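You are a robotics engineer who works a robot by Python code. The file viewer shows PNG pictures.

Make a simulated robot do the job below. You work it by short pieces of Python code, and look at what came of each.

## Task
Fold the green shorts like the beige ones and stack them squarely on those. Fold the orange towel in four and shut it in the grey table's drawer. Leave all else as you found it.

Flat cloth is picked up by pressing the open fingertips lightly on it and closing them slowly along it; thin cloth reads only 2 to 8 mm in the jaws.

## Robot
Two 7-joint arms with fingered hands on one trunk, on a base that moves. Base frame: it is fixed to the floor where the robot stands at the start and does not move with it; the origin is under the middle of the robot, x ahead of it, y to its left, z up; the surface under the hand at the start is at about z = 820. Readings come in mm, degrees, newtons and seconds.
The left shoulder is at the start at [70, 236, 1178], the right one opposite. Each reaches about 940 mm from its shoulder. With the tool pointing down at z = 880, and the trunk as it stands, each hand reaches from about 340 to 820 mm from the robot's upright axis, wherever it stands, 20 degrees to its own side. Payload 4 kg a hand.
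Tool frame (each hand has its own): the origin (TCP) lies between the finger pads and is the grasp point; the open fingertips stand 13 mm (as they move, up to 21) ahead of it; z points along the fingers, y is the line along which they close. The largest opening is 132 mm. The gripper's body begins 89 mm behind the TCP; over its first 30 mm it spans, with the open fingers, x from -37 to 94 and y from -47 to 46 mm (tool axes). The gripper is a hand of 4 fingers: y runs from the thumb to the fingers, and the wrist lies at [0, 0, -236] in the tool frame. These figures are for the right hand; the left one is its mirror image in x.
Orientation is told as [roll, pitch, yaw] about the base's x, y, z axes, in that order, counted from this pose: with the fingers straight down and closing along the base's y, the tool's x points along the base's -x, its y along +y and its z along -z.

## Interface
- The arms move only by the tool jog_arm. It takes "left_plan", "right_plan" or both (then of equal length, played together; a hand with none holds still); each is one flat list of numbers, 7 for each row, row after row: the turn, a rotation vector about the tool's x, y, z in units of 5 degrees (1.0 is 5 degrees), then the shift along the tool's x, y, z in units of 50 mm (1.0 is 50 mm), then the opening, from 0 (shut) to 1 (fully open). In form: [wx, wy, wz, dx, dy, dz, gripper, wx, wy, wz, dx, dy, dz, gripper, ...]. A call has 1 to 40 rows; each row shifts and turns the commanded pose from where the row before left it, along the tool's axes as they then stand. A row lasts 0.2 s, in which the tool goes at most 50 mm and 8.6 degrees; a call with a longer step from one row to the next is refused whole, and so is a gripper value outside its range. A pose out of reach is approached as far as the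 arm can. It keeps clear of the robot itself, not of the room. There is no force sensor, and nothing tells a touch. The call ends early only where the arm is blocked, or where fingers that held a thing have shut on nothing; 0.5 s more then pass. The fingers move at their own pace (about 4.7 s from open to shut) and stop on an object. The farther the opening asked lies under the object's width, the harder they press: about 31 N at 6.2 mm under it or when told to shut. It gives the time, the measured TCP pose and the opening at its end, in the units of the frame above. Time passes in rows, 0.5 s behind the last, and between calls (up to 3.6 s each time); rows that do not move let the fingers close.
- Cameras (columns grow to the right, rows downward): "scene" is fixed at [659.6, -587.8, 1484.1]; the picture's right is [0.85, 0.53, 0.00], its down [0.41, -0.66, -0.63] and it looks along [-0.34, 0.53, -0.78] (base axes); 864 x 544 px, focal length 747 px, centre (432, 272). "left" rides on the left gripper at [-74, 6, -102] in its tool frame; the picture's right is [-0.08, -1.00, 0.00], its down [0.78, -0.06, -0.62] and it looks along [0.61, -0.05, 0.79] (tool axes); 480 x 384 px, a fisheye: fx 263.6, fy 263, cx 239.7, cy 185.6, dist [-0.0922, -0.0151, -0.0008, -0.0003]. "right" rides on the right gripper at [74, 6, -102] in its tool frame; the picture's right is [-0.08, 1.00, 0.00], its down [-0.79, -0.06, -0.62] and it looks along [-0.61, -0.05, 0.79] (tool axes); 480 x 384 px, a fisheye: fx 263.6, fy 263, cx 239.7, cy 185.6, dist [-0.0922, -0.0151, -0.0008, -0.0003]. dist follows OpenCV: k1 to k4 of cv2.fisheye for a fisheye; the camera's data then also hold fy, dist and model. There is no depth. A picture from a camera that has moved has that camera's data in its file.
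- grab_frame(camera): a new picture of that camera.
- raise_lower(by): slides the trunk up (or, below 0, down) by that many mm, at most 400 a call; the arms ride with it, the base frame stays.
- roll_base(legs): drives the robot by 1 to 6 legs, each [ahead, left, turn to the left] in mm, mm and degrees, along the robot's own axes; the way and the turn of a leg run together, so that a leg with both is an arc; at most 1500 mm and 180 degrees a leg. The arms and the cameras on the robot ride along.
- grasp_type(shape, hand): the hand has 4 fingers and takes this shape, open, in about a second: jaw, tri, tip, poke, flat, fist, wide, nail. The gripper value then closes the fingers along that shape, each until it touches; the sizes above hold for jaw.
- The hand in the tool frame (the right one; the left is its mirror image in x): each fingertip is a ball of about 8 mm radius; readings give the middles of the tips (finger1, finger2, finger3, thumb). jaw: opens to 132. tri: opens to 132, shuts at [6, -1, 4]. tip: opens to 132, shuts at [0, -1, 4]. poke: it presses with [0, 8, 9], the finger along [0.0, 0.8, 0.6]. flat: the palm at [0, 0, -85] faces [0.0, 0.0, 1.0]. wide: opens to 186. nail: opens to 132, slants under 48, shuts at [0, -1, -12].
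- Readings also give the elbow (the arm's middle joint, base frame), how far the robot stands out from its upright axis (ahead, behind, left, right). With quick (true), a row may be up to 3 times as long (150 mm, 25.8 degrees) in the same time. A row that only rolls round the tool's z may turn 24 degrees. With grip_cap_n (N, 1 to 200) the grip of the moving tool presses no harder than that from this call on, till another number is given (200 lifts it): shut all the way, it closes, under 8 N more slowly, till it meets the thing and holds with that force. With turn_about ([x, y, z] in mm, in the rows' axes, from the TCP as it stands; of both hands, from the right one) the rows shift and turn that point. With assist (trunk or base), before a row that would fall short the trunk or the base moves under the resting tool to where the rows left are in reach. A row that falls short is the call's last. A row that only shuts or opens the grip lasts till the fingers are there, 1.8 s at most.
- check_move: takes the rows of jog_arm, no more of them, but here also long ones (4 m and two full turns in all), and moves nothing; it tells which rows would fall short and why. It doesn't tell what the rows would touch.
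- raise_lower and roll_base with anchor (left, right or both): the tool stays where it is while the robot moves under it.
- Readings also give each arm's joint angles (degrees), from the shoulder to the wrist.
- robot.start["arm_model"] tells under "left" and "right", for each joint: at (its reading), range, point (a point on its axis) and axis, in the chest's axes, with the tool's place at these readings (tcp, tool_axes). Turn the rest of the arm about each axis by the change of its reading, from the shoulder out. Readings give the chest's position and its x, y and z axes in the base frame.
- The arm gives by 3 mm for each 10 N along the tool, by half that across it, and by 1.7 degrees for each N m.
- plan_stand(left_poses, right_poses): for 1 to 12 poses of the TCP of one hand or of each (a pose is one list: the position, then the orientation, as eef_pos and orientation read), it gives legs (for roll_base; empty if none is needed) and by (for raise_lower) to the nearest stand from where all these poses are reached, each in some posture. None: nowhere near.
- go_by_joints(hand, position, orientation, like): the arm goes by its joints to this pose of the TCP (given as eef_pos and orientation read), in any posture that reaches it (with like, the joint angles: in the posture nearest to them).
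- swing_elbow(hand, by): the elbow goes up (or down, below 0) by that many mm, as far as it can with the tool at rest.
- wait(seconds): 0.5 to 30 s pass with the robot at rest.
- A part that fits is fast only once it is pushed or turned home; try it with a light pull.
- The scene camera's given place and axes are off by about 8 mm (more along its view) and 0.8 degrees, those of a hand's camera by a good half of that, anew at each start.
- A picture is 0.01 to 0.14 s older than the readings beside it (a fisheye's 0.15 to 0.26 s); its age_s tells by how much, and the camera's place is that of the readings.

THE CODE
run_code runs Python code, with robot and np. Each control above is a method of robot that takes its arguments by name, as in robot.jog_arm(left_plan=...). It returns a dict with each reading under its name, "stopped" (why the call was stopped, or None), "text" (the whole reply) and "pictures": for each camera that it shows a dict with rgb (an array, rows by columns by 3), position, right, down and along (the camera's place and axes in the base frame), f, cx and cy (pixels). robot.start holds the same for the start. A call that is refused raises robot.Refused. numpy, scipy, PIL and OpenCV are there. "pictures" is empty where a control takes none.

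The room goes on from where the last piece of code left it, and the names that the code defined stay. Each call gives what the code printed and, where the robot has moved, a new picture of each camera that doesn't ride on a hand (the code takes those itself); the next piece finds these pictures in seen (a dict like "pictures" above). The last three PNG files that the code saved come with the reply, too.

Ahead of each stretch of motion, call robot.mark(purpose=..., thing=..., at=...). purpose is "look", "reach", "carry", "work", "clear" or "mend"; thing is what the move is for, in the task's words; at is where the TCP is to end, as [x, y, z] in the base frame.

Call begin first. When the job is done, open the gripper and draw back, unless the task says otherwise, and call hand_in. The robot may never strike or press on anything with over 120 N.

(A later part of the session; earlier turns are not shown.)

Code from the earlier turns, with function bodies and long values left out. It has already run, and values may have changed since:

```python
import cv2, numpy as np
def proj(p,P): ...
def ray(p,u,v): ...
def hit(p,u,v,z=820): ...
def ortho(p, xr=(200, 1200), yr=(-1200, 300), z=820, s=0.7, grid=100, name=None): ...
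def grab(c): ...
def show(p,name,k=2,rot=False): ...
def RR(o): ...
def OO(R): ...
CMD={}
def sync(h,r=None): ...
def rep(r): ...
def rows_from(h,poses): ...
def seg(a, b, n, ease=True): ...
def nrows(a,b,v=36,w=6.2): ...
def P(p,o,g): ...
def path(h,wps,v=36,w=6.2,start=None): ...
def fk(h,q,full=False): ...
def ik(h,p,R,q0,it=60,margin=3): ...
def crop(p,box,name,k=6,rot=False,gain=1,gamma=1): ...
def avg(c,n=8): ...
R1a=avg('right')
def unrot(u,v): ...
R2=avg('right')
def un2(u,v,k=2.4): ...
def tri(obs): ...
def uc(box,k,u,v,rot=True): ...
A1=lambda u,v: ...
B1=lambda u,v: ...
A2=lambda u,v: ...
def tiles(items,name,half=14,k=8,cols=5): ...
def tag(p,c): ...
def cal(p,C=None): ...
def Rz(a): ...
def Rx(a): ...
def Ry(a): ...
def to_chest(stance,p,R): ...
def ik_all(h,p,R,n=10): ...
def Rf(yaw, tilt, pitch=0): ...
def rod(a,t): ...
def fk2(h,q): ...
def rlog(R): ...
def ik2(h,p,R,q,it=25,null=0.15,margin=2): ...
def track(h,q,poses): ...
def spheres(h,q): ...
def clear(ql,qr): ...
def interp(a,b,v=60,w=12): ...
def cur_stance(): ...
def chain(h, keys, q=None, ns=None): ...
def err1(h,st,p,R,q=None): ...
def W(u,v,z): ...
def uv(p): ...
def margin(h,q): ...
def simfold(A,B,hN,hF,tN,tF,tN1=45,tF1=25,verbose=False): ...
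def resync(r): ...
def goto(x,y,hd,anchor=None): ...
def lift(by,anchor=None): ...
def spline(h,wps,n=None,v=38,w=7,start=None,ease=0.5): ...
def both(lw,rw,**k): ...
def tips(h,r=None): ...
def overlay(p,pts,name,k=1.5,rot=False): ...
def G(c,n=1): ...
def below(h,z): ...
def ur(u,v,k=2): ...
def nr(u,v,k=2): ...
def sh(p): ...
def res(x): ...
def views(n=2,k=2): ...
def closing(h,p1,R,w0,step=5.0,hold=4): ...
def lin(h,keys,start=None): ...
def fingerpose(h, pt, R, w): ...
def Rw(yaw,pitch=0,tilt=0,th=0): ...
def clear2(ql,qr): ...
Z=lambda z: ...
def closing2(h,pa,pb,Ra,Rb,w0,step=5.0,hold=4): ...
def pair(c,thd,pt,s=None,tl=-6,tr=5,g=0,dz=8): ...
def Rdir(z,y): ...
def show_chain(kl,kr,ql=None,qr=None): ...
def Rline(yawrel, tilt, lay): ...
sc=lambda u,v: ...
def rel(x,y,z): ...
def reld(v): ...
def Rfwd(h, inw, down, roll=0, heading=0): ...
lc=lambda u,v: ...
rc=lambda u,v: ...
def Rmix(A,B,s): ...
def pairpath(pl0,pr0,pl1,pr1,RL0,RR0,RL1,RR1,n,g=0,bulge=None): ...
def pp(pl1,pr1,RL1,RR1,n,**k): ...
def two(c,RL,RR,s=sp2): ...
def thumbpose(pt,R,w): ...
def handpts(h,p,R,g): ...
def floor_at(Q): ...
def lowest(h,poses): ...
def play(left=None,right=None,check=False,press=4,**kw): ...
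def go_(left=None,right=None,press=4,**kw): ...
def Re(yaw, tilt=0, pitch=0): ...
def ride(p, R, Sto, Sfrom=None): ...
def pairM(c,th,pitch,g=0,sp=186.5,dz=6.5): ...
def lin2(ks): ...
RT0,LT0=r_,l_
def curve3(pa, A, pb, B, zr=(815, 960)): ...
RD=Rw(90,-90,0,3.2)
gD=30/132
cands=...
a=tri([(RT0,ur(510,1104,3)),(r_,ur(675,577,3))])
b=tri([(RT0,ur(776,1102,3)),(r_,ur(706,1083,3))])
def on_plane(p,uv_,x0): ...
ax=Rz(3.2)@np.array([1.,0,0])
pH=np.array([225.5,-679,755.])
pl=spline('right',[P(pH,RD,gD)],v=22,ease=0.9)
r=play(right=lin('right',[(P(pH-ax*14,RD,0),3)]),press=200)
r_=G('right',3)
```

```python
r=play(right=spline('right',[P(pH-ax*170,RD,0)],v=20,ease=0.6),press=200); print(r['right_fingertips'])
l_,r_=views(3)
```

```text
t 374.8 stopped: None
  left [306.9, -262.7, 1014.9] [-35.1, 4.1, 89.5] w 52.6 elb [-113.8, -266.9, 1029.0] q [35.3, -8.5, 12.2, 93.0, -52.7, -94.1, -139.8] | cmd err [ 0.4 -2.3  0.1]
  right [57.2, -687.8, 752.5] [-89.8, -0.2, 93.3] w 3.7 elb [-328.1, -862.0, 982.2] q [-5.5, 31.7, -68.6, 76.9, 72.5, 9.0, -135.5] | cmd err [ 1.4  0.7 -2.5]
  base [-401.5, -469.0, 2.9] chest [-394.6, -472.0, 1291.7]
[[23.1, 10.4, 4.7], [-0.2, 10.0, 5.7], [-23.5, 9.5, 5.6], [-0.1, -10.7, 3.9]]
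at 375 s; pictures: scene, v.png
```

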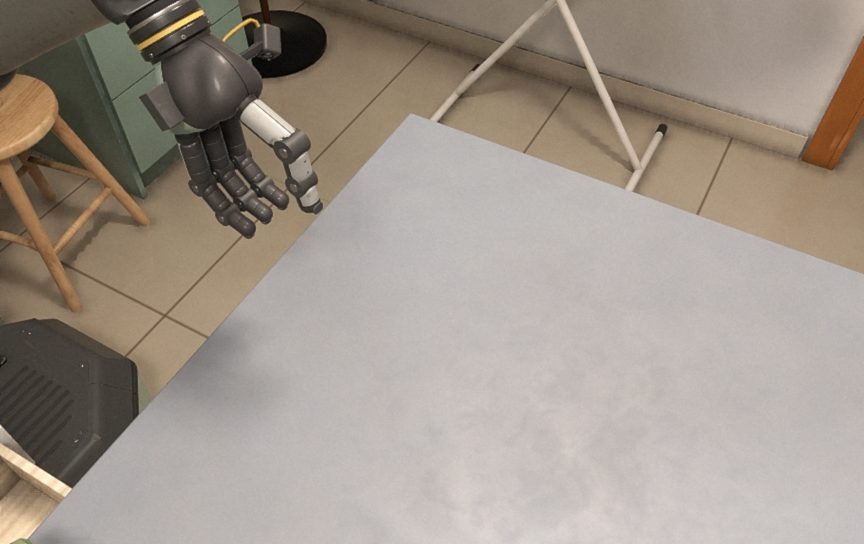

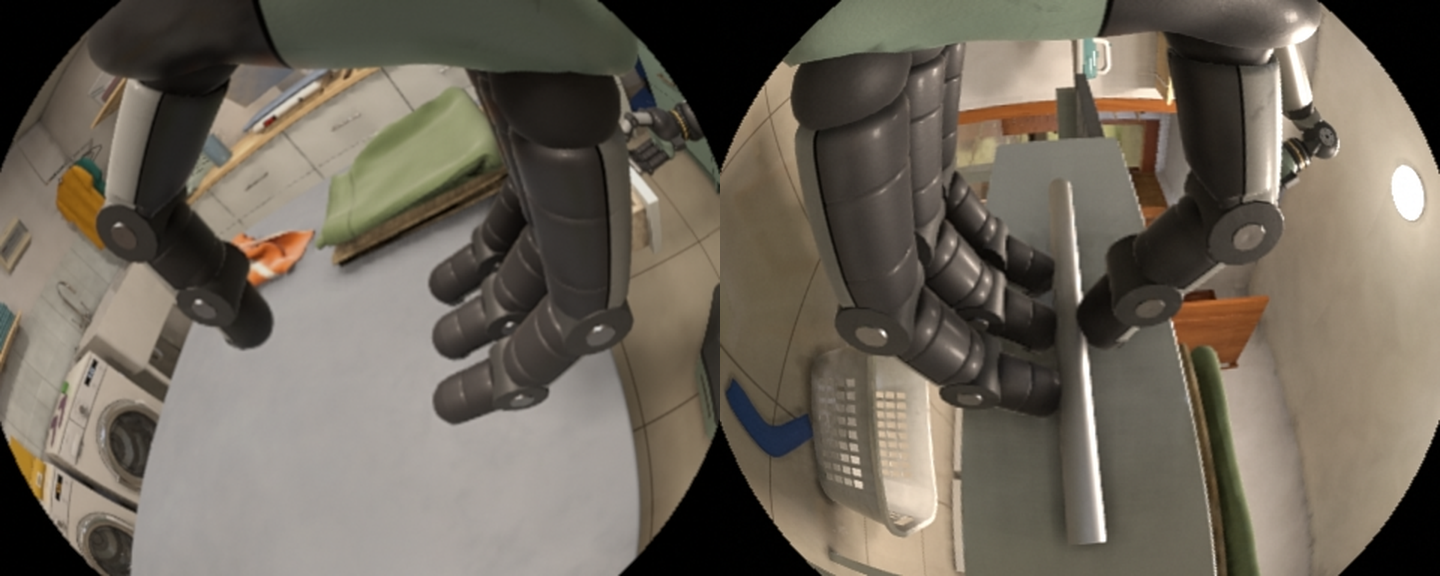

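```python
d=170
while d<285:
    d+=19
    r=play(right=lin('right',[(P(pH-ax*d+Z(1),RD,0),1)]),press=200,quiet=True)
    e=(np.array(r['right_eef_pos'])-CMD['right'][0])@ax
    print(d,round(e,1),r['right_grip_width'],r['stopped'])
    if e>4 or r['stopped'] or r['right_grip_width']>7: break
rep(r); l_,r_=views(2)
```

```text
189 1.6 3.5 None
208 1.5 3.5 None
227 1.7 3.5 None
246 0.8 3.5 None
t 378.5 stopped: stopped in row 1 (right hand): the held thing left the tool; the commanded pose is now the measured one
  left [306.3, -262.5, 1014.9] [-35.1, 4.1, 89.5] w 52.6 elb [-113.1, -266.0, 1029.1] q [35.4, -8.4, 12.1, 92.8, -52.6, -94.0, -139.8] | cmd err [-0.2 -2.1  0.1]
  right [-38.4, -693.2, 755.5] [-90.0, -0.1, 93.1] w 0.0 elb [-416.9, -858.0, 995.9] q [-23.1, 29.8, -55.8, 83.0, 70.1, 22.7, -141.1] | cmd err [ 0.7  0.6 -0.5]
  base [-401.5, -469.1, 2.9] chest [-395.9, -471.9, 1291.6]
t: 378.5
left_eef_pos: [306.3, -262.5, 1014.9]
left_orientation: [-35.1, 4.1, 89.5]
left_grip_width: 52.6
left_shape: jaw
left_fingertips: [[-22.5, 34.3, 4.4], [0.3, 33.8, 5.2], [22.7, 34.0, 5.6], [0.2, -36.0, 2.7]]
left_joint angles: [35.4, -8.4, 12.1, 92.8, -52.6, -94.0, -139.8]
left_elbow: [-113.1, -266.0, 1029.1]
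right_eef_pos: [-38.4, -693.2, 755.5]
right_orientation: [-90.0, -0.1, 93.1]
right_grip_width: 0.0
right_shape: jaw
right_fingertips: [[22.9, -4.6, 0.0], [-0.6, 10.9, 6.3], [-23.6, -3.1, -1.0], [0.8, 1.2, -1.2]]
right_joint angles: [-23.1, 29.8, -55.8, 83.0, 70.1, 22.7, -141.1]
right_elbow: [-416.9, -858.0, 995.9]
right joints allow a turn about the tool's z of: [360.0, -30.0]
trunk travel left (down, up): [-771.0, 169.0]
robot x, y, heading: [-401.5, -469.1, 2.9]
stands out: [760.0, 290.0, 300.0, 470.0]
chest position: [-395.9, -471.9, 1291.6]
chest axes: [[0.9989, 0.0478, -0.0018], [-0.0478, 0.9989, 0.0006], [0.0018, -0.0005, 1.0]]
stopped in row 1 (right hand): the held thing left the tool; the commanded pose is now the measured one
265 0.0 0.0 stopped in row 1 (right hand): the held thing left the tool; the commanded pose is now the measured one
t 378.5 stopped: stopped in row 1 (right hand): the held thing left the tool; the commanded pose is now the measured one
  left [306.3, -262.5, 1014.9] [-35.1, 4.1, 89.5] w 52.6 elb [-113.1, -266.0, 1029.1] q [35.4, -8.4, 12.1, 92.8, -52.6, -94.0, -139.8] | cmd err [-0.2 -2.1  0.1]
  right [-38.4, -693.2, 755.5] [-90.0, -0.1, 93.1] w 0.0 elb [-416.9, -858.0, 995.9] q [-23.1, 29.8, -55.8, 83.0, 70.1, 22.7, -141.1] | cmd err [0. 0. 0.]
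  base [-401.5, -469.1, 2.9] chest [-395.9, -471.9, 1291.6]
at 379 s; pictures: scene, v.png
```

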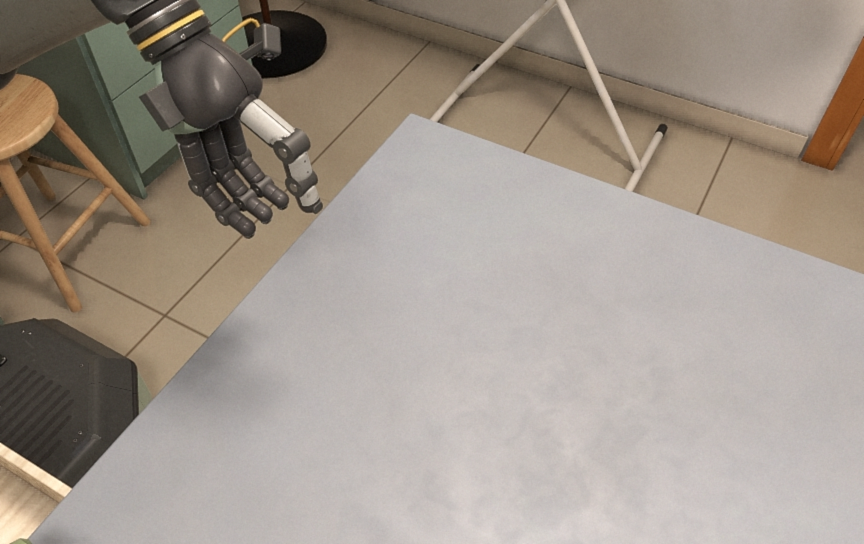

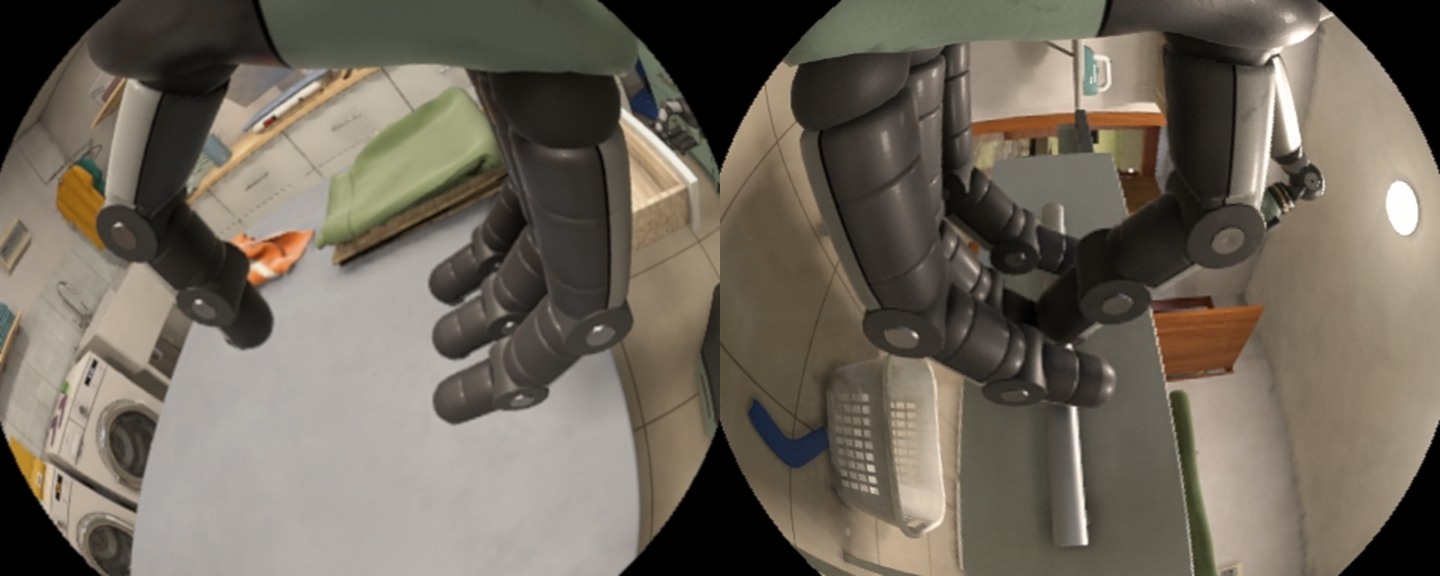

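```python
print('bar now',[on_plane(r_,ur(*q,1.5),x).tolist() for q in [(1053-720,205),(1071-720,545)] for x in (-30,-20)])
robot.mark(purpose='clear',thing='handle of the drawer',at=[-30,-690,900])
p=CMD['right'][0]; SB=(150,-300,-25)
pl=spline('right',[P(p+[-10,0,15],RD,.1),P(p+[-10,0,70],RD,.3),P([10,-680,930],Rw(85,-75,0,3.2),.3)])
pR,RR1=ride([615,-700,985],Rw(0,0,0,0),SB); pL,RL1=ride([805,-545,985],Rw(90,-25,0,-25),SB)
print(pR,OO(RR1),pL,OO(RL1))
S=cur_stance()
print(chain('right',[(S,pR,RR1)],np.array([100,25,-115,90,-65,5,20.])),chain('left',[(S,pL,RL1)],np.array([100,20,-115,80,-65,0,-20.])))
r=play(right=pl,check=True,press=200)
pl2=pl+spline('right',[P([120,-640,985],Rw(60,-40,0,3.2),.3),P(pR,RR1,.3)],start=pl[-1]); r=play(right=pl2,check=True,press=200)
```

```text
bar now [[-33.1, -624.6, 751.0], [-23.8, -611.6, 751.0], [-25.5, -761.4, 749.2], [-15.5, -760.7, 749.1]]
[ 196.6229437 -605.0188884  985.       ] [ 0.   0.  27.9] [ 292.0092922  -379.12855103  985.        ] [-25.    0.   92.9]
[(array([ 104.2505777 ,   25.4908079 , -112.991468  ,   84.60219485,  -74.50807783,   14.5338649 ,   33.4684388 ]), np.float64(0.09217997543160647), np.float64(0.09217997543160647))] [(array([ 101.11744308,   12.19460082, -112.94596225,   77.26391144,  -62.05916778,   -7.63144041,  -24.11043721]), np.float64(0.06296537733528886), np.float64(0.06296537733528886))]
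right lowest clearance 710.9 at row 1
every row is in reach
right fingertips at the last pose, as now bent (base frame): [[12.0, -703.0, 932.0], [13.0, -679.0, 917.0], [9.0, -657.0, 936.0], [8.0, -680.0, 929.0]]
right lowest clearance 174.0 at row 21
right hand would fall short: row 11, 12, 18, 19, 20, 21 (row 11: joint 4, 5, 7 at its end (1 is at the shoulder); short by 22.0 mm and 7.0 degrees; another posture of the arm reaches the last pose; with assist the robot looks for a place from which the rows are in reach)
right fingertips at the last pose, as now bent (base frame): [[178.0, -620.0, 985.0], [191.0, -595.0, 979.0], [218.0, -598.0, 986.0], [196.0, -604.0, 986.0]]
at 379 s; pictures: scene
```

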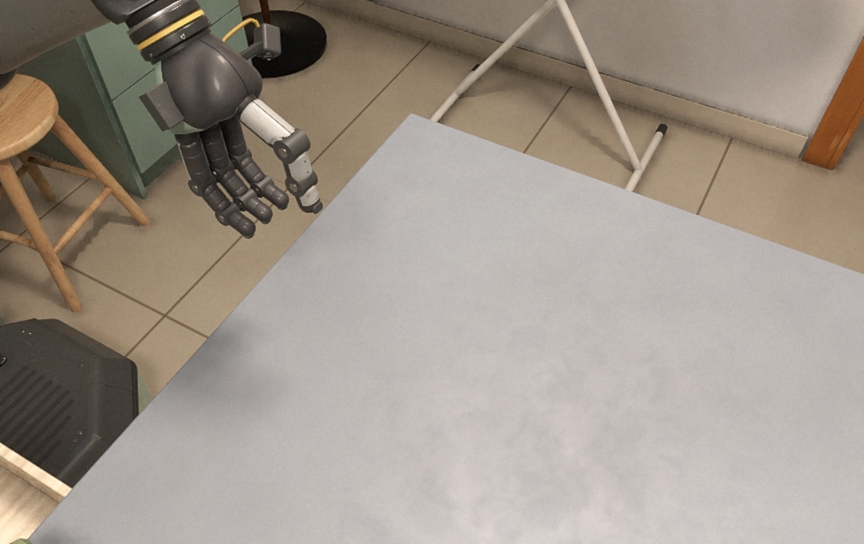

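```python
pl=spline('right',[P(p+[-10,0,15],RD,.1),P(p+[-10,0,70],RD,.27),P([20,-680,990],Rw(85,-80,0,3.2),.27)])
r=go_(right=pl,press=200,grip_cap_n=12)
def gbj(h,p,R,like):
    r=robot.go_by_joints(hand=h,position=[float(v) for v in p],orientation=[float(v) for v in OO(R)],like=[float(v) for v in like])
    sync(h,r); rep(r); return r
if r is not None and not r['stopped']:
    robot.mark(purpose='reach',thing='corners of the orange towel',at=[615,-700,1010])
    gbj('right',pR+Z(25),RR1,[104,25,-113,85,-74,14,33])
    gbj('left',pL+Z(10),RL1,[101,12,-113,77,-62,-8,-24])
    l_,r_=views(4); RDr=r_
    crop(r_,(0,0,480,384),'a.png',3,True)
```

```text
right lowest clearance 713.2 at row 1
every row is in reach
right fingertips at the last pose, as now bent (base frame): [[21.0, -703.0, 993.0], [23.0, -679.0, 978.0], [18.0, -657.0, 996.0], [18.0, -680.0, 989.0]]
t 380.5 stopped: None
  left [306.3, -262.7, 1015.0] [-35.1, 4.1, 89.5] w 52.6 elb [-113.1, -267.2, 1027.9] q [35.4, -8.5, 12.2, 92.9, -52.7, -94.1, -139.8] | cmd err [-0.2 -2.3  0.2]
  right [19.7, -680.2, 989.8] [-80.0, -4.8, 92.4] w 36.3 elb [-384.1, -962.2, 1067.1] q [-23.8, 51.3, -54.9, 143.1, 67.6, -13.4, -171.6] | cmd err [-0.3 -0.2 -0.2]
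  base [-401.5, -469.1, 2.9] chest [-395.5, -472.1, 1291.4]
t 387.3 stopped: None
  left [306.7, -262.2, 1014.6] [-35.1, 4.1, 89.5] w 52.6 elb [-114.0, -269.1, 1028.1] q [35.3, -8.8, 12.5, 93.4, -52.9, -94.5, -139.9] | cmd err [ 0.2 -1.8 -0.2]
  right [197.7, -605.2, 1010.2] [0.1, 0.0, 28.0] w 36.3 elb [0.0, -809.1, 1389.9] q [109.9, 25.0, -116.3, 87.1, -73.2, 18.8, 35.5] | cmd err [0. 0. 0.]
  base [-401.5, -469.1, 2.9] chest [-393.0, -471.4, 1291.0]
t 391.5 stopped: None
  left [292.4, -379.4, 994.6] [-25.0, 0.1, 92.9] w 52.6 elb [-2.9, -162.3, 1351.1] q [101.8, 13.8, -110.6, 79.5, -64.3, -8.6, -23.7] | cmd err [0. 0. 0.]
  right [197.2, -604.5, 1010.1] [0.1, 0.0, 28.0] w 36.3 elb [0.0, -809.1, 1389.9] q [110.0, 25.0, -116.2, 87.3, -73.2, 18.7, 35.7] | cmd err [-0.5  0.7 -0.1]
  base [-401.5, -469.1, 2.9] chest [-392.6, -471.5, 1290.8]
at 391 s; pictures: scene, v.png, a.png
```

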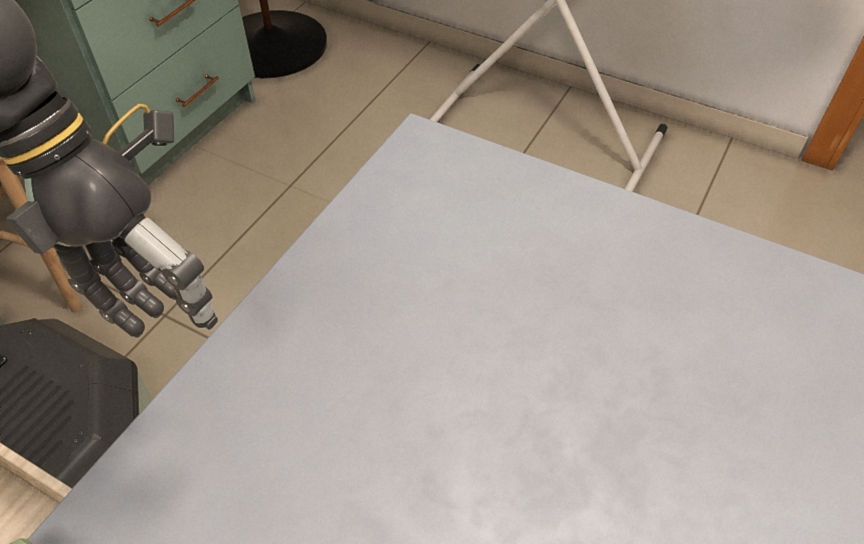

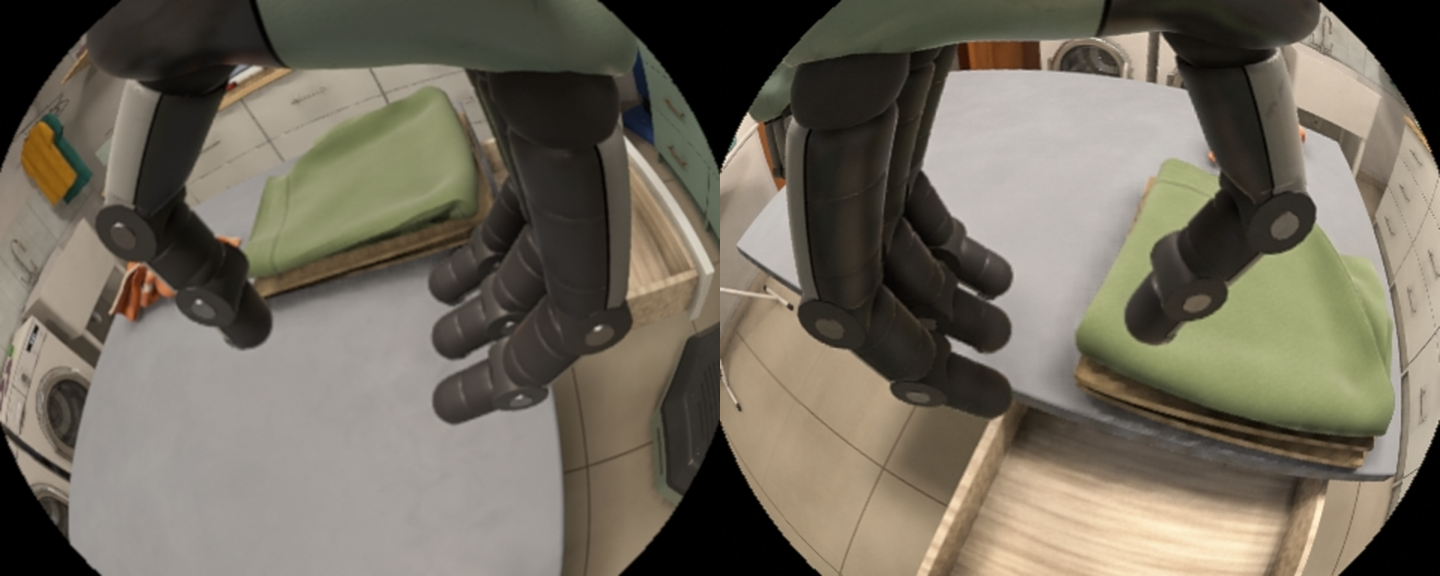

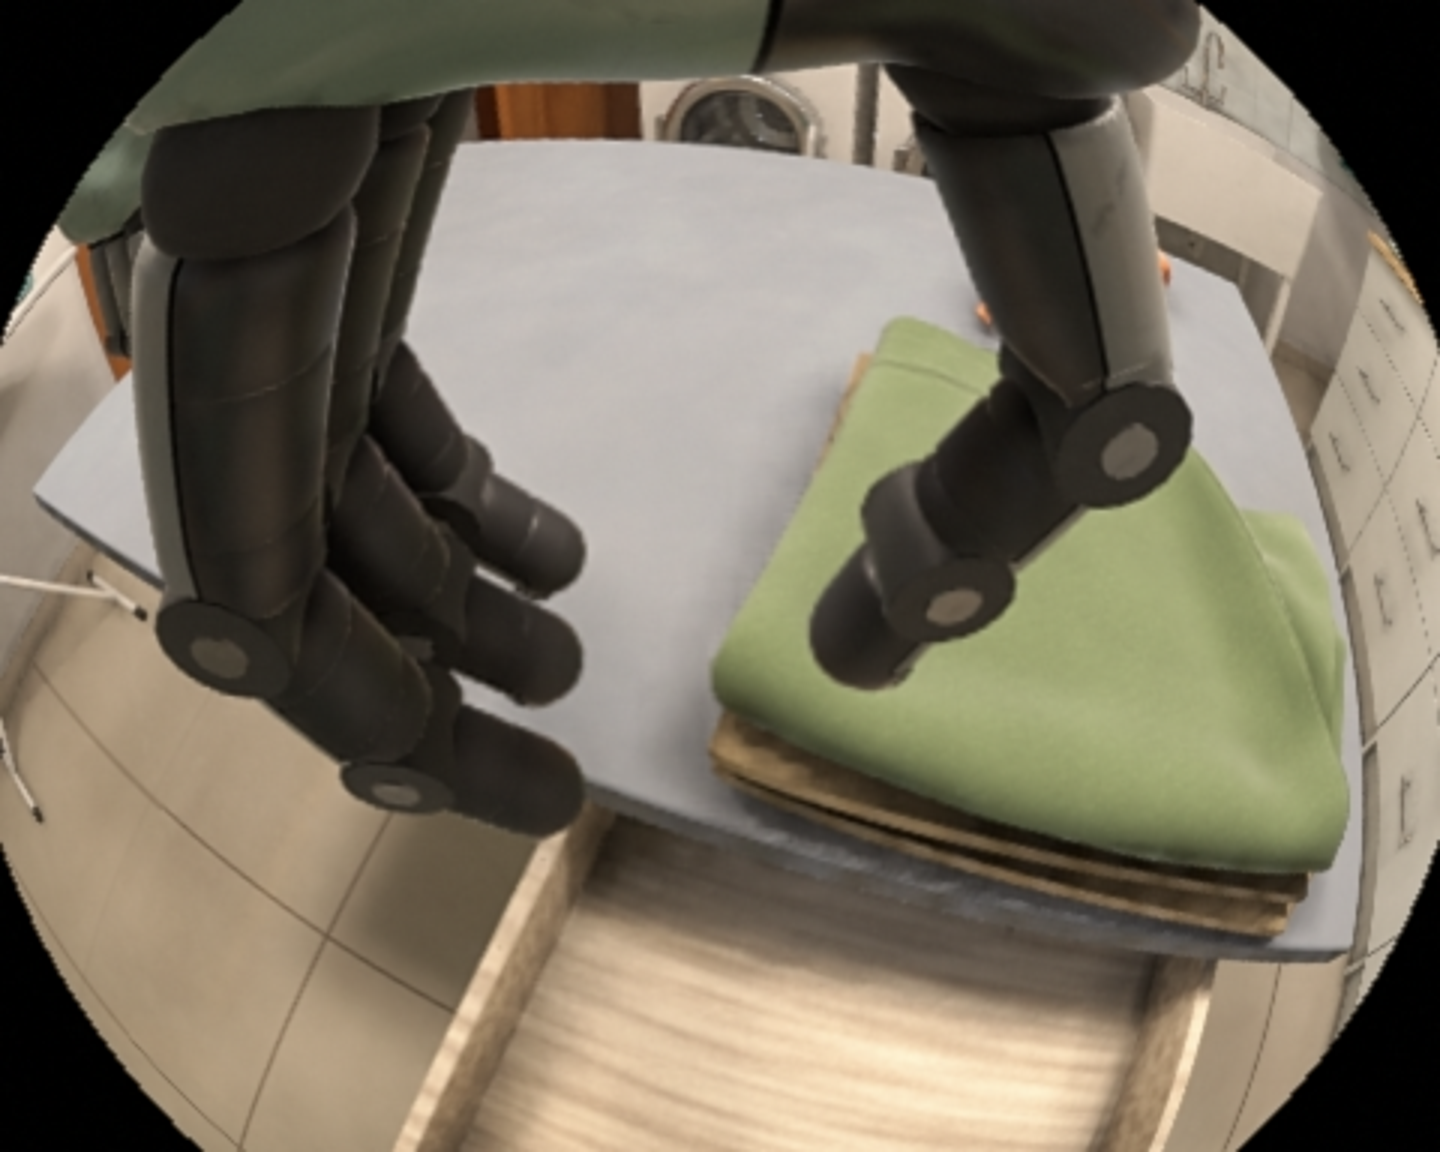

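```python
LDr=l_; s_=G('scene',3)
Ri=Rz(-3.2)
def dv(X): return (Ri@(np.asarray(X)-[225,-679,0])).round(1)
for nm,qs in [('Ltop',[(418,1148),(500,965),(558,852)]),('Lfloor',[(470,1148),(540,990),(588,885)]),('Rtop',[(1152,1148),(1185,1040),(1205,965)]),('Rfloor',[(1100,1148),(1135,1050),(1152,990)])]:
    for z in ((775,790) if 'top' in nm else (715,730)):
        print(nm,z,[dv(hit(r_,*ur(*q,3),z))[:2].tolist() for q in qs])
crop(s_,(0,420,120,544),'a.png',7); crop(l_,(0,140,90,310),'b.png',6,True)
for z in (775,790): print('scene',z,[dv(hit(s_,*q,z))[:2].tolist() for q in [(2,457),(60,500)]])
for z in (715,730): print('scene floor',z,[dv(hit(s_,*q,z))[:2].tolist() for q in [(14,478),(50,510)]])
```

```text
Ltop 775 [[-176.3, 155.9], [-67.7, 157.1], [-5.8, 155.5]]
Ltop 790 [[-172.3, 151.1], [-68.6, 152.3], [-9.5, 150.8]]
Lfloor 715 [[-174.4, 149.9], [-67.5, 151.6], [-2.0, 151.9]]
Lfloor 730 [[-171.1, 146.1], [-68.3, 147.7], [-5.3, 148.0]]
Rtop 775 [[-87.2, -172.3], [-23.2, -170.3], [19.9, -172.6]]
Rtop 790 [[-87.2, -162.4], [-26.1, -160.4], [15.1, -162.7]]
Rfloor 715 [[-84.8, -170.6], [-19.3, -171.9], [19.7, -173.3]]
Rfloor 730 [[-84.9, -162.2], [-21.9, -163.5], [15.6, -164.8]]
scene 775 [[-103.7, 153.2], [-17.4, 149.2]]
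scene 790 [[-92.2, 151.5], [-7.7, 147.5]]
scene floor 715 [[-118.6, 149.4], [-57.0, 142.8]]
scene floor 730 [[-107.7, 147.9], [-47.3, 141.4]]
at 391 s; pictures: a.png, b.png
```

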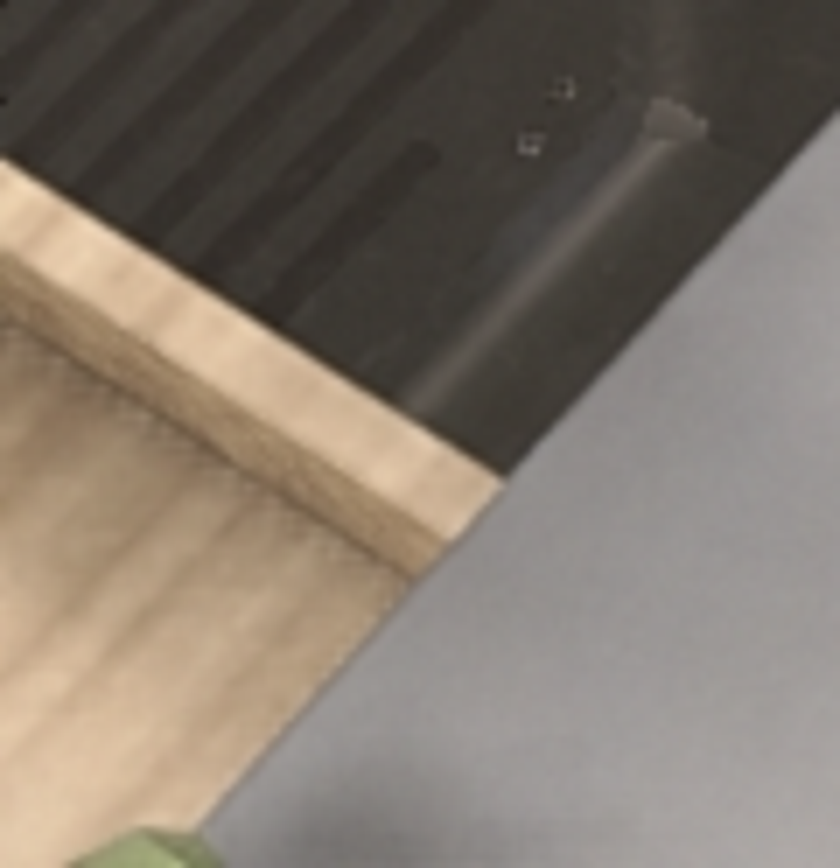

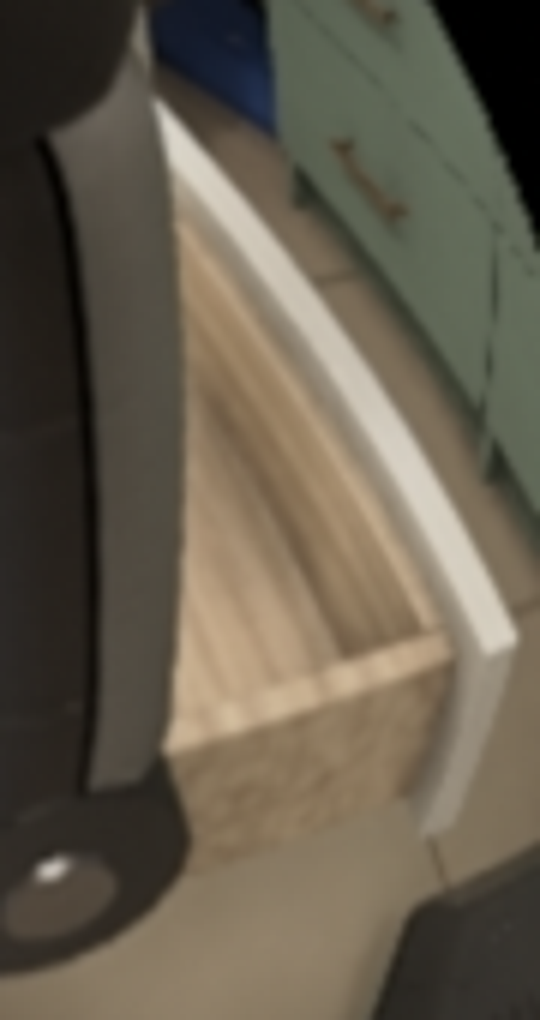

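```python
b=(0,140,90,310)
print('front wall inner',dv(hit(l_,*uc(b,6,425,628),783)),'panel',dv(hit(l_,*uc(b,6,515,640),796)),dv(hit(l_,*uc(b,6,485,652),796)))
goto(*SB)
l_,r_=views(5)
crop(l_,(0,0,480,384),'a.png',3,True); crop(r_,(0,0,480,384),'b.png',3,True)
```

```text
front wall inner [-180.2  166.2  783. ] panel [-205.5  187.8  796. ] [-190.3  187.7  796. ]
t 395.7 stopped: None
  left [798.2, -554.2, 994.2] [-24.9, 0.1, 64.8] w 52.6 elb [640.0, -223.0, 1350.0] q [101.8, 13.7, -110.5, 79.3, -64.4, -8.6, -23.6] | cmd err [0. 0. 0.]
  right [607.9, -706.5, 1009.5] [0.1, 0.1, -0.3] w 36.3 elb [336.9, -793.0, 1389.0] q [109.9, 24.9, -116.3, 87.2, -73.2, 18.7, 35.6] | cmd err [0. 0. 0.]
  base [144.0, -307.9, -25.6] chest [151.9, -309.9, 1290.9]
at 396 s; pictures: scene, v.png, a.png, b.png
```

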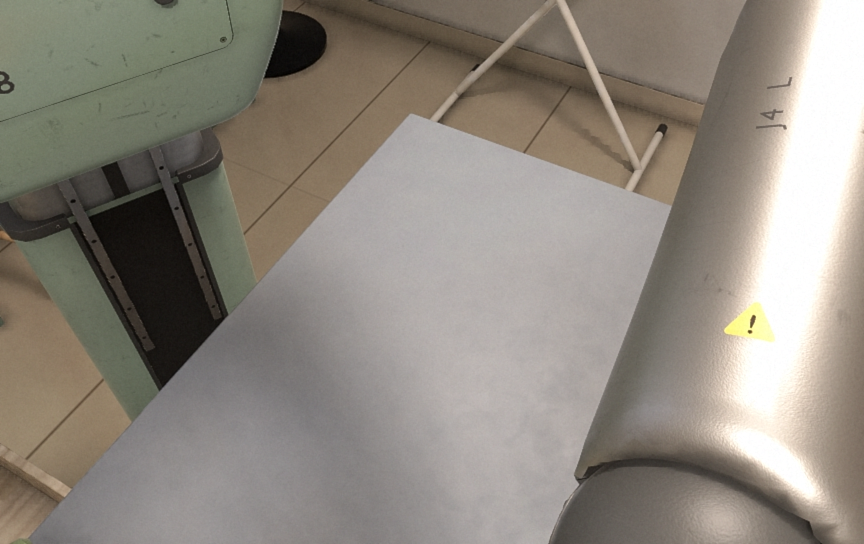

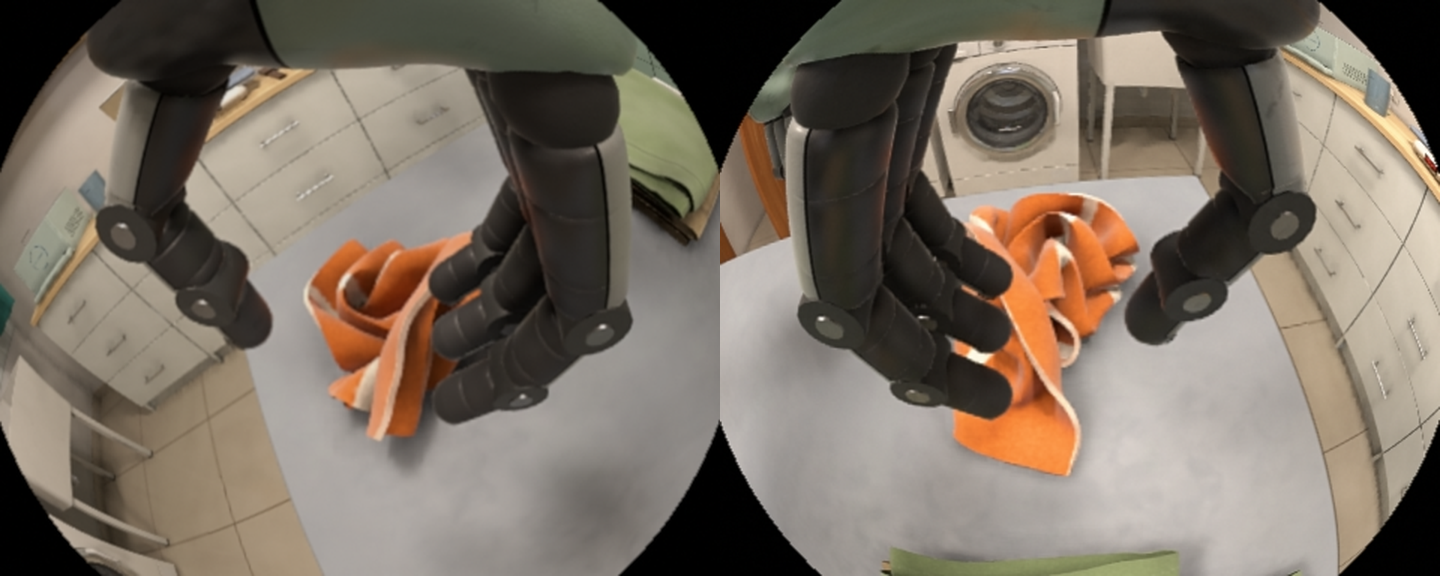

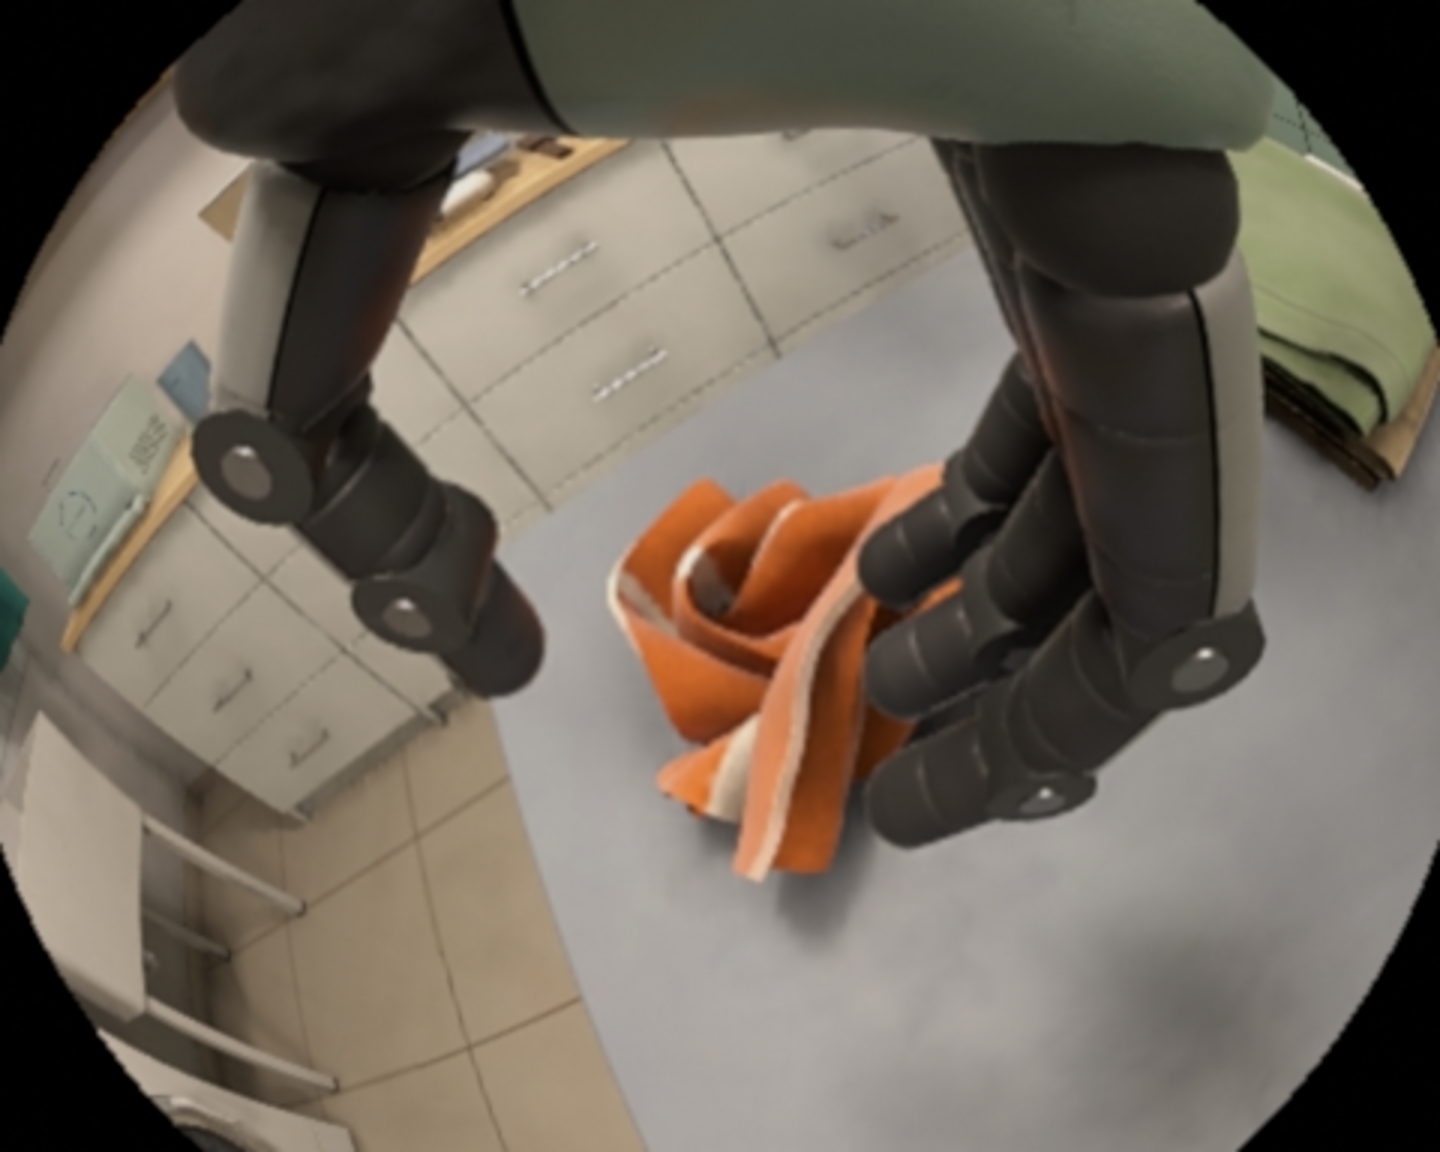

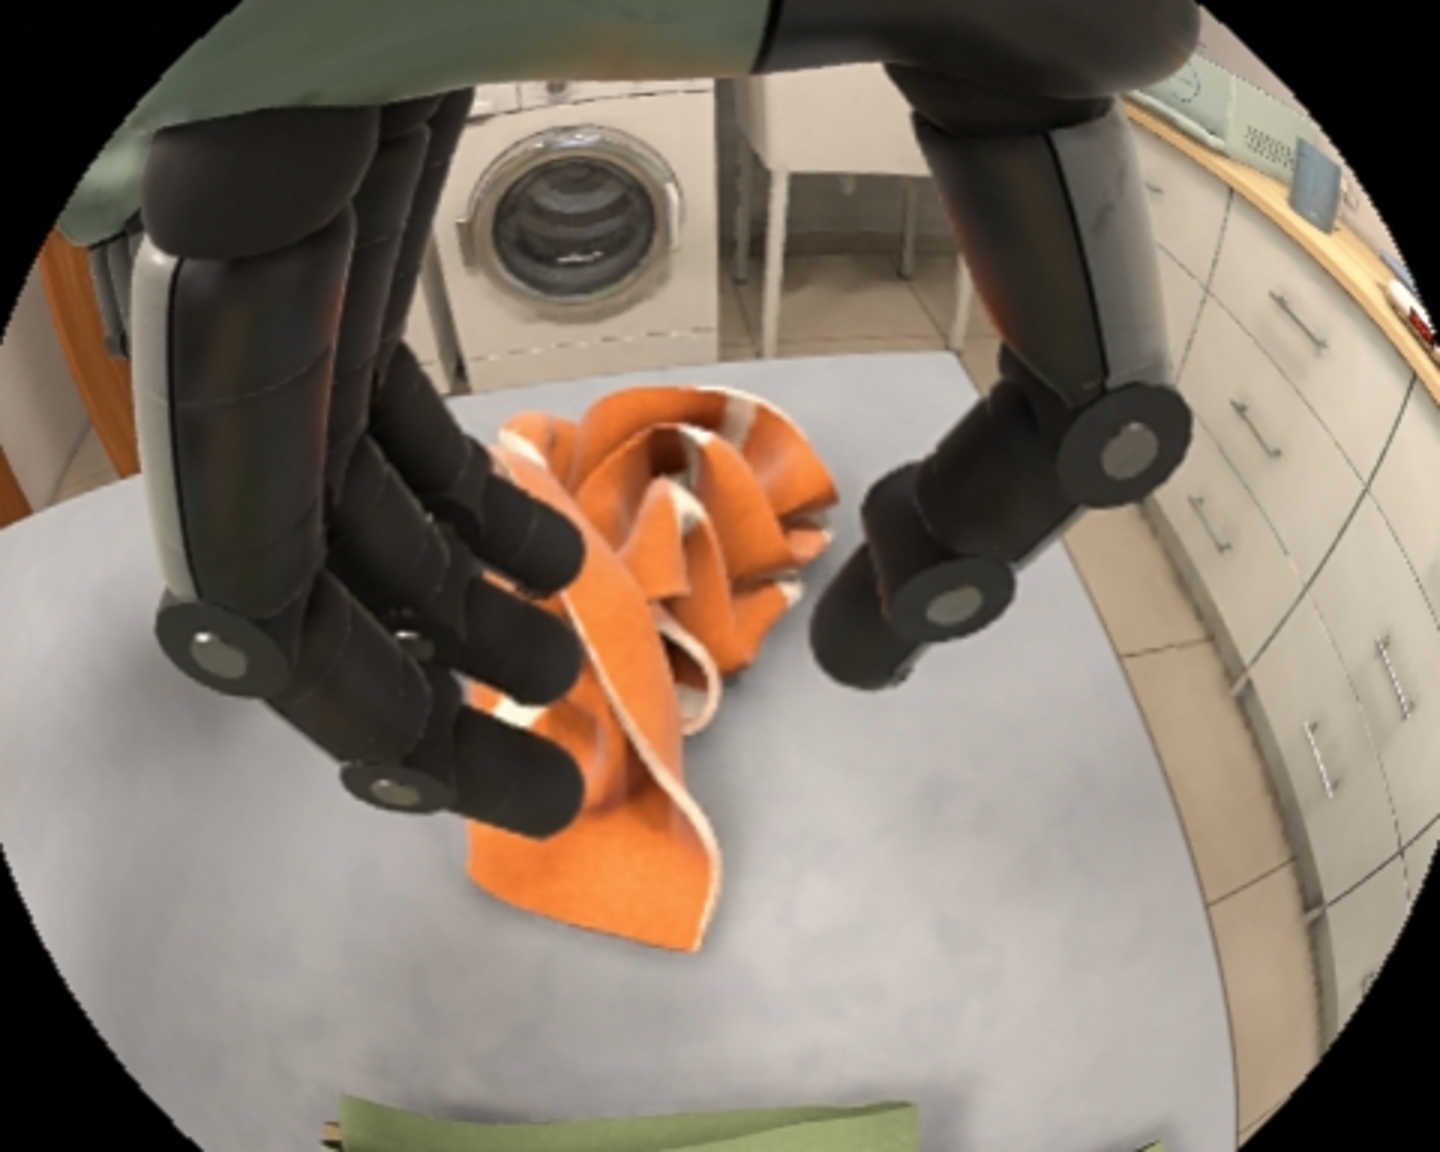

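```python
bl0=(245,80,380,180); br0=(205,220,315,330)
print('C2',tri([(LT0,uc(bl0,9,130,750)),(l_,ur(758,880,3))]),tri([(RT0,uc(br0,10,115,183)),(l_,ur(758,880,3))]))
print('fold tip',tri([(LT0,uc(bl0,9,320,780)),(l_,ur(830,870,3))]))
print('C1',tri([(RT0,uc(br0,10,588,1000)),(r_,ur(699,950,3))]),hit(r_,*ur(699,950,3),831))
B=[uc(bl0,9,*q) for q in [(1120,210),(1000,190),(900,185),(760,240),(600,275),(450,325),(330,400),(225,475),(195,560),(185,630),(130,750)]]
A=[ur(*q,3) for q in [(758,878),(778,820),(797,750),(803,690),(825,635),(858,597)]]
H2=curve3(l_,A,LT0,B); print(H2.round(1))
A=[ur(*q,3) for q in [(699,950),(712,900),(717,860),(700,815),(650,760),(610,690),(570,600)]]
H1=curve3(r_,A,LT0,B); print(H1.round(1))
Hh=np.r_[H1[:,:3],H2[::-1,:3]]; print(np.linalg.norm(np.diff(Hh,axis=0),axis=1).round(),np.linalg.norm(np.diff(Hh,axis=0),axis=1).sum())
crop(l_,(180,70,280,190),'a.png',9,True,gamma=0.85)
ortho(r_,(520,760),(-800,-560),z=831,s=4,grid=20,name='b.png')
```

```text
C2 (array([ 837.3, -581.2,  865.5]), [3.4, 3.4]) (array([ 838.7, -579.6,  873.1]), [6.1, 6.1])
fold tip (array([ 822.2, -593.9,  820.4]), [4.8, 4.8])
C1 (array([ 594.8, -703.7,  836.2]), [1.2, 1.2]) [ 595.77503766 -702.46817089  831.        ]
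[[ 836.9 -578.3  865.     2.9]
 [ 821.5 -589.   873.     0.2]
 [ 805.6 -605.5  877.     0.2]
 [ 794.2 -619.4  884.     0.2]
 [ 779.  -627.2  892.     0.2]
 [ 764.  -628.   898.     0.1]]
[[ 596.8 -702.5  826.     0.1]
 [ 615.3 -708.7  830.     0.2]
 [ 630.2 -711.9  833.     0.2]
 [ 645.  -707.   843.     0.2]
 [ 661.5 -690.8  858.     0.2]
 [ 681.9 -678.9  874.     0.2]
 [ 713.5 -665.8  886.     0.2]]
[20. 15. 19. 28. 29. 36. 64. 16. 19. 19. 23. 20.] 308.51482121358885
at 396 s; pictures: a.png, b.png
```

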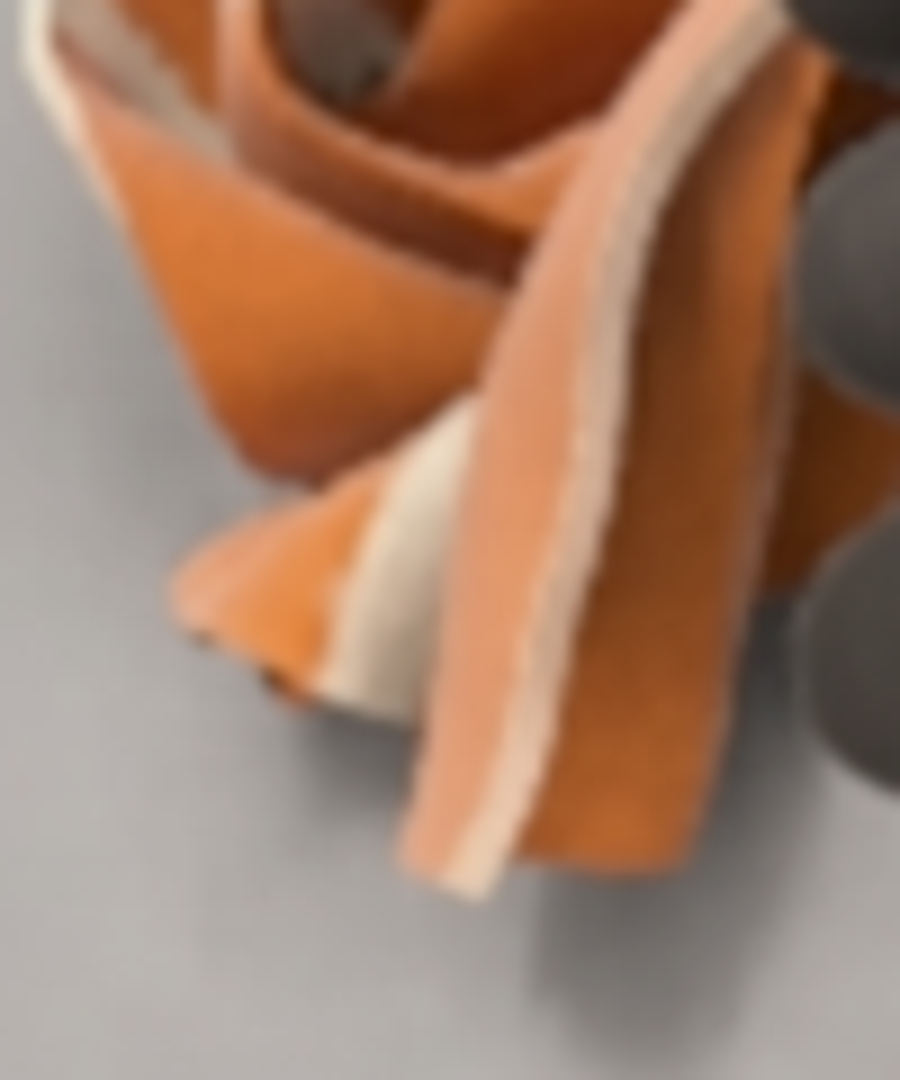

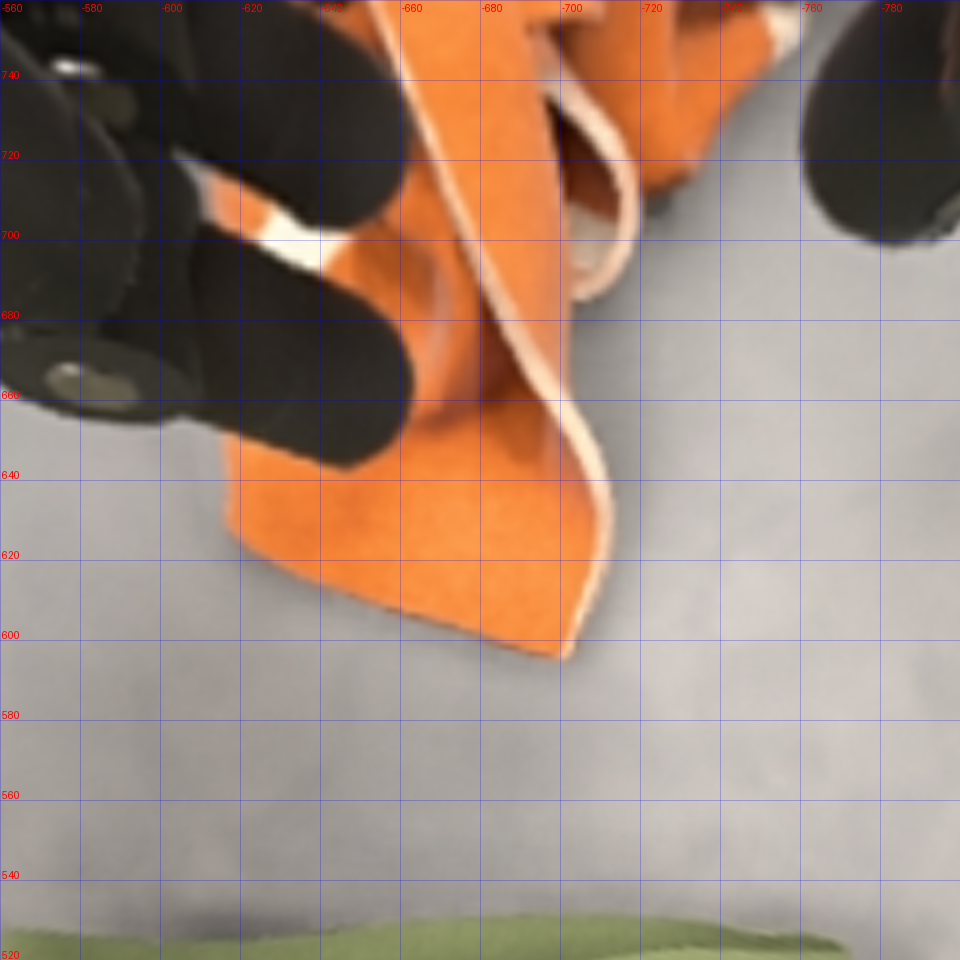

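```python
robot.mark(purpose='reach',thing='corners of the orange towel',at=[618,-703,842])
gT=32/132
RT2=Rw(90,-22,0,-51)          # fingers lean toward the far right, closing across the hem
pT2=np.array([823.5,-596,866.]); RT1=Rw(0,0,3,-16); pT1=np.array([618.5,-703,841.])
print(OO(RT2),RT2[:,1].round(2),RT2[:,2].round(2))
lw=[P(pT2-RT2[:,2]*70,RT2,gT),P(pT2-RT2[:,2]*26,RT2,gT)]
rw=[P(pT1+Z(70),RT1,gT),P(pT1+Z(12),RT1,gT)]
pl=both(lw,rw,v=28,ease=0.8)
r=go_(**pl)
l_,r_=views(4)
crop(l_,(150,70,330,230),'a.png',6,True,gamma=0.8); crop(r_,(130,60,350,240),'b.png',5,True,gamma=0.8)
```

```text
[-22.   0.  39.] [-0.58  0.72 -0.37] [ 0.24 -0.29 -0.93]
left lowest clearance 46.5 at row 7
right lowest clearance 17.2 at row 7
every row is in reach
left fingertips at the last pose, as now bent (base frame): [[816.0, -550.0, 873.0], [798.0, -564.0, 873.0], [781.0, -579.0, 873.0], [839.0, -614.0, 902.0]]
right fingertips at the last pose, as now bent (base frame): [[602.0, -671.0, 850.0], [625.0, -678.0, 850.0], [647.0, -684.0, 850.0], [610.0, -729.0, 849.0]]
t 397.5 stopped: None
  left [816.6, -588.5, 889.7] [-21.9, -0.2, 38.7] w 33.2 elb [636.0, -251.0, 1285.9] q [91.6, 8.9, -117.7, 61.4, -47.1, 2.4, -57.8] | cmd err [-0.8 -0.1 -0.4]
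  right [617.4, -702.6, 853.2] [3.0, 0.1, -15.7] w 31.7 elb [360.9, -789.0, 1289.0] q [92.1, 22.4, -118.2, 76.9, -61.4, 9.9, 46.3] | cmd err [-1.1  0.4  0.2]
  base [144.1, -307.9, -25.6] chest [151.5, -310.0, 1291.4]
at 398 s; pictures: scene, v.png, a.png, b.png
```

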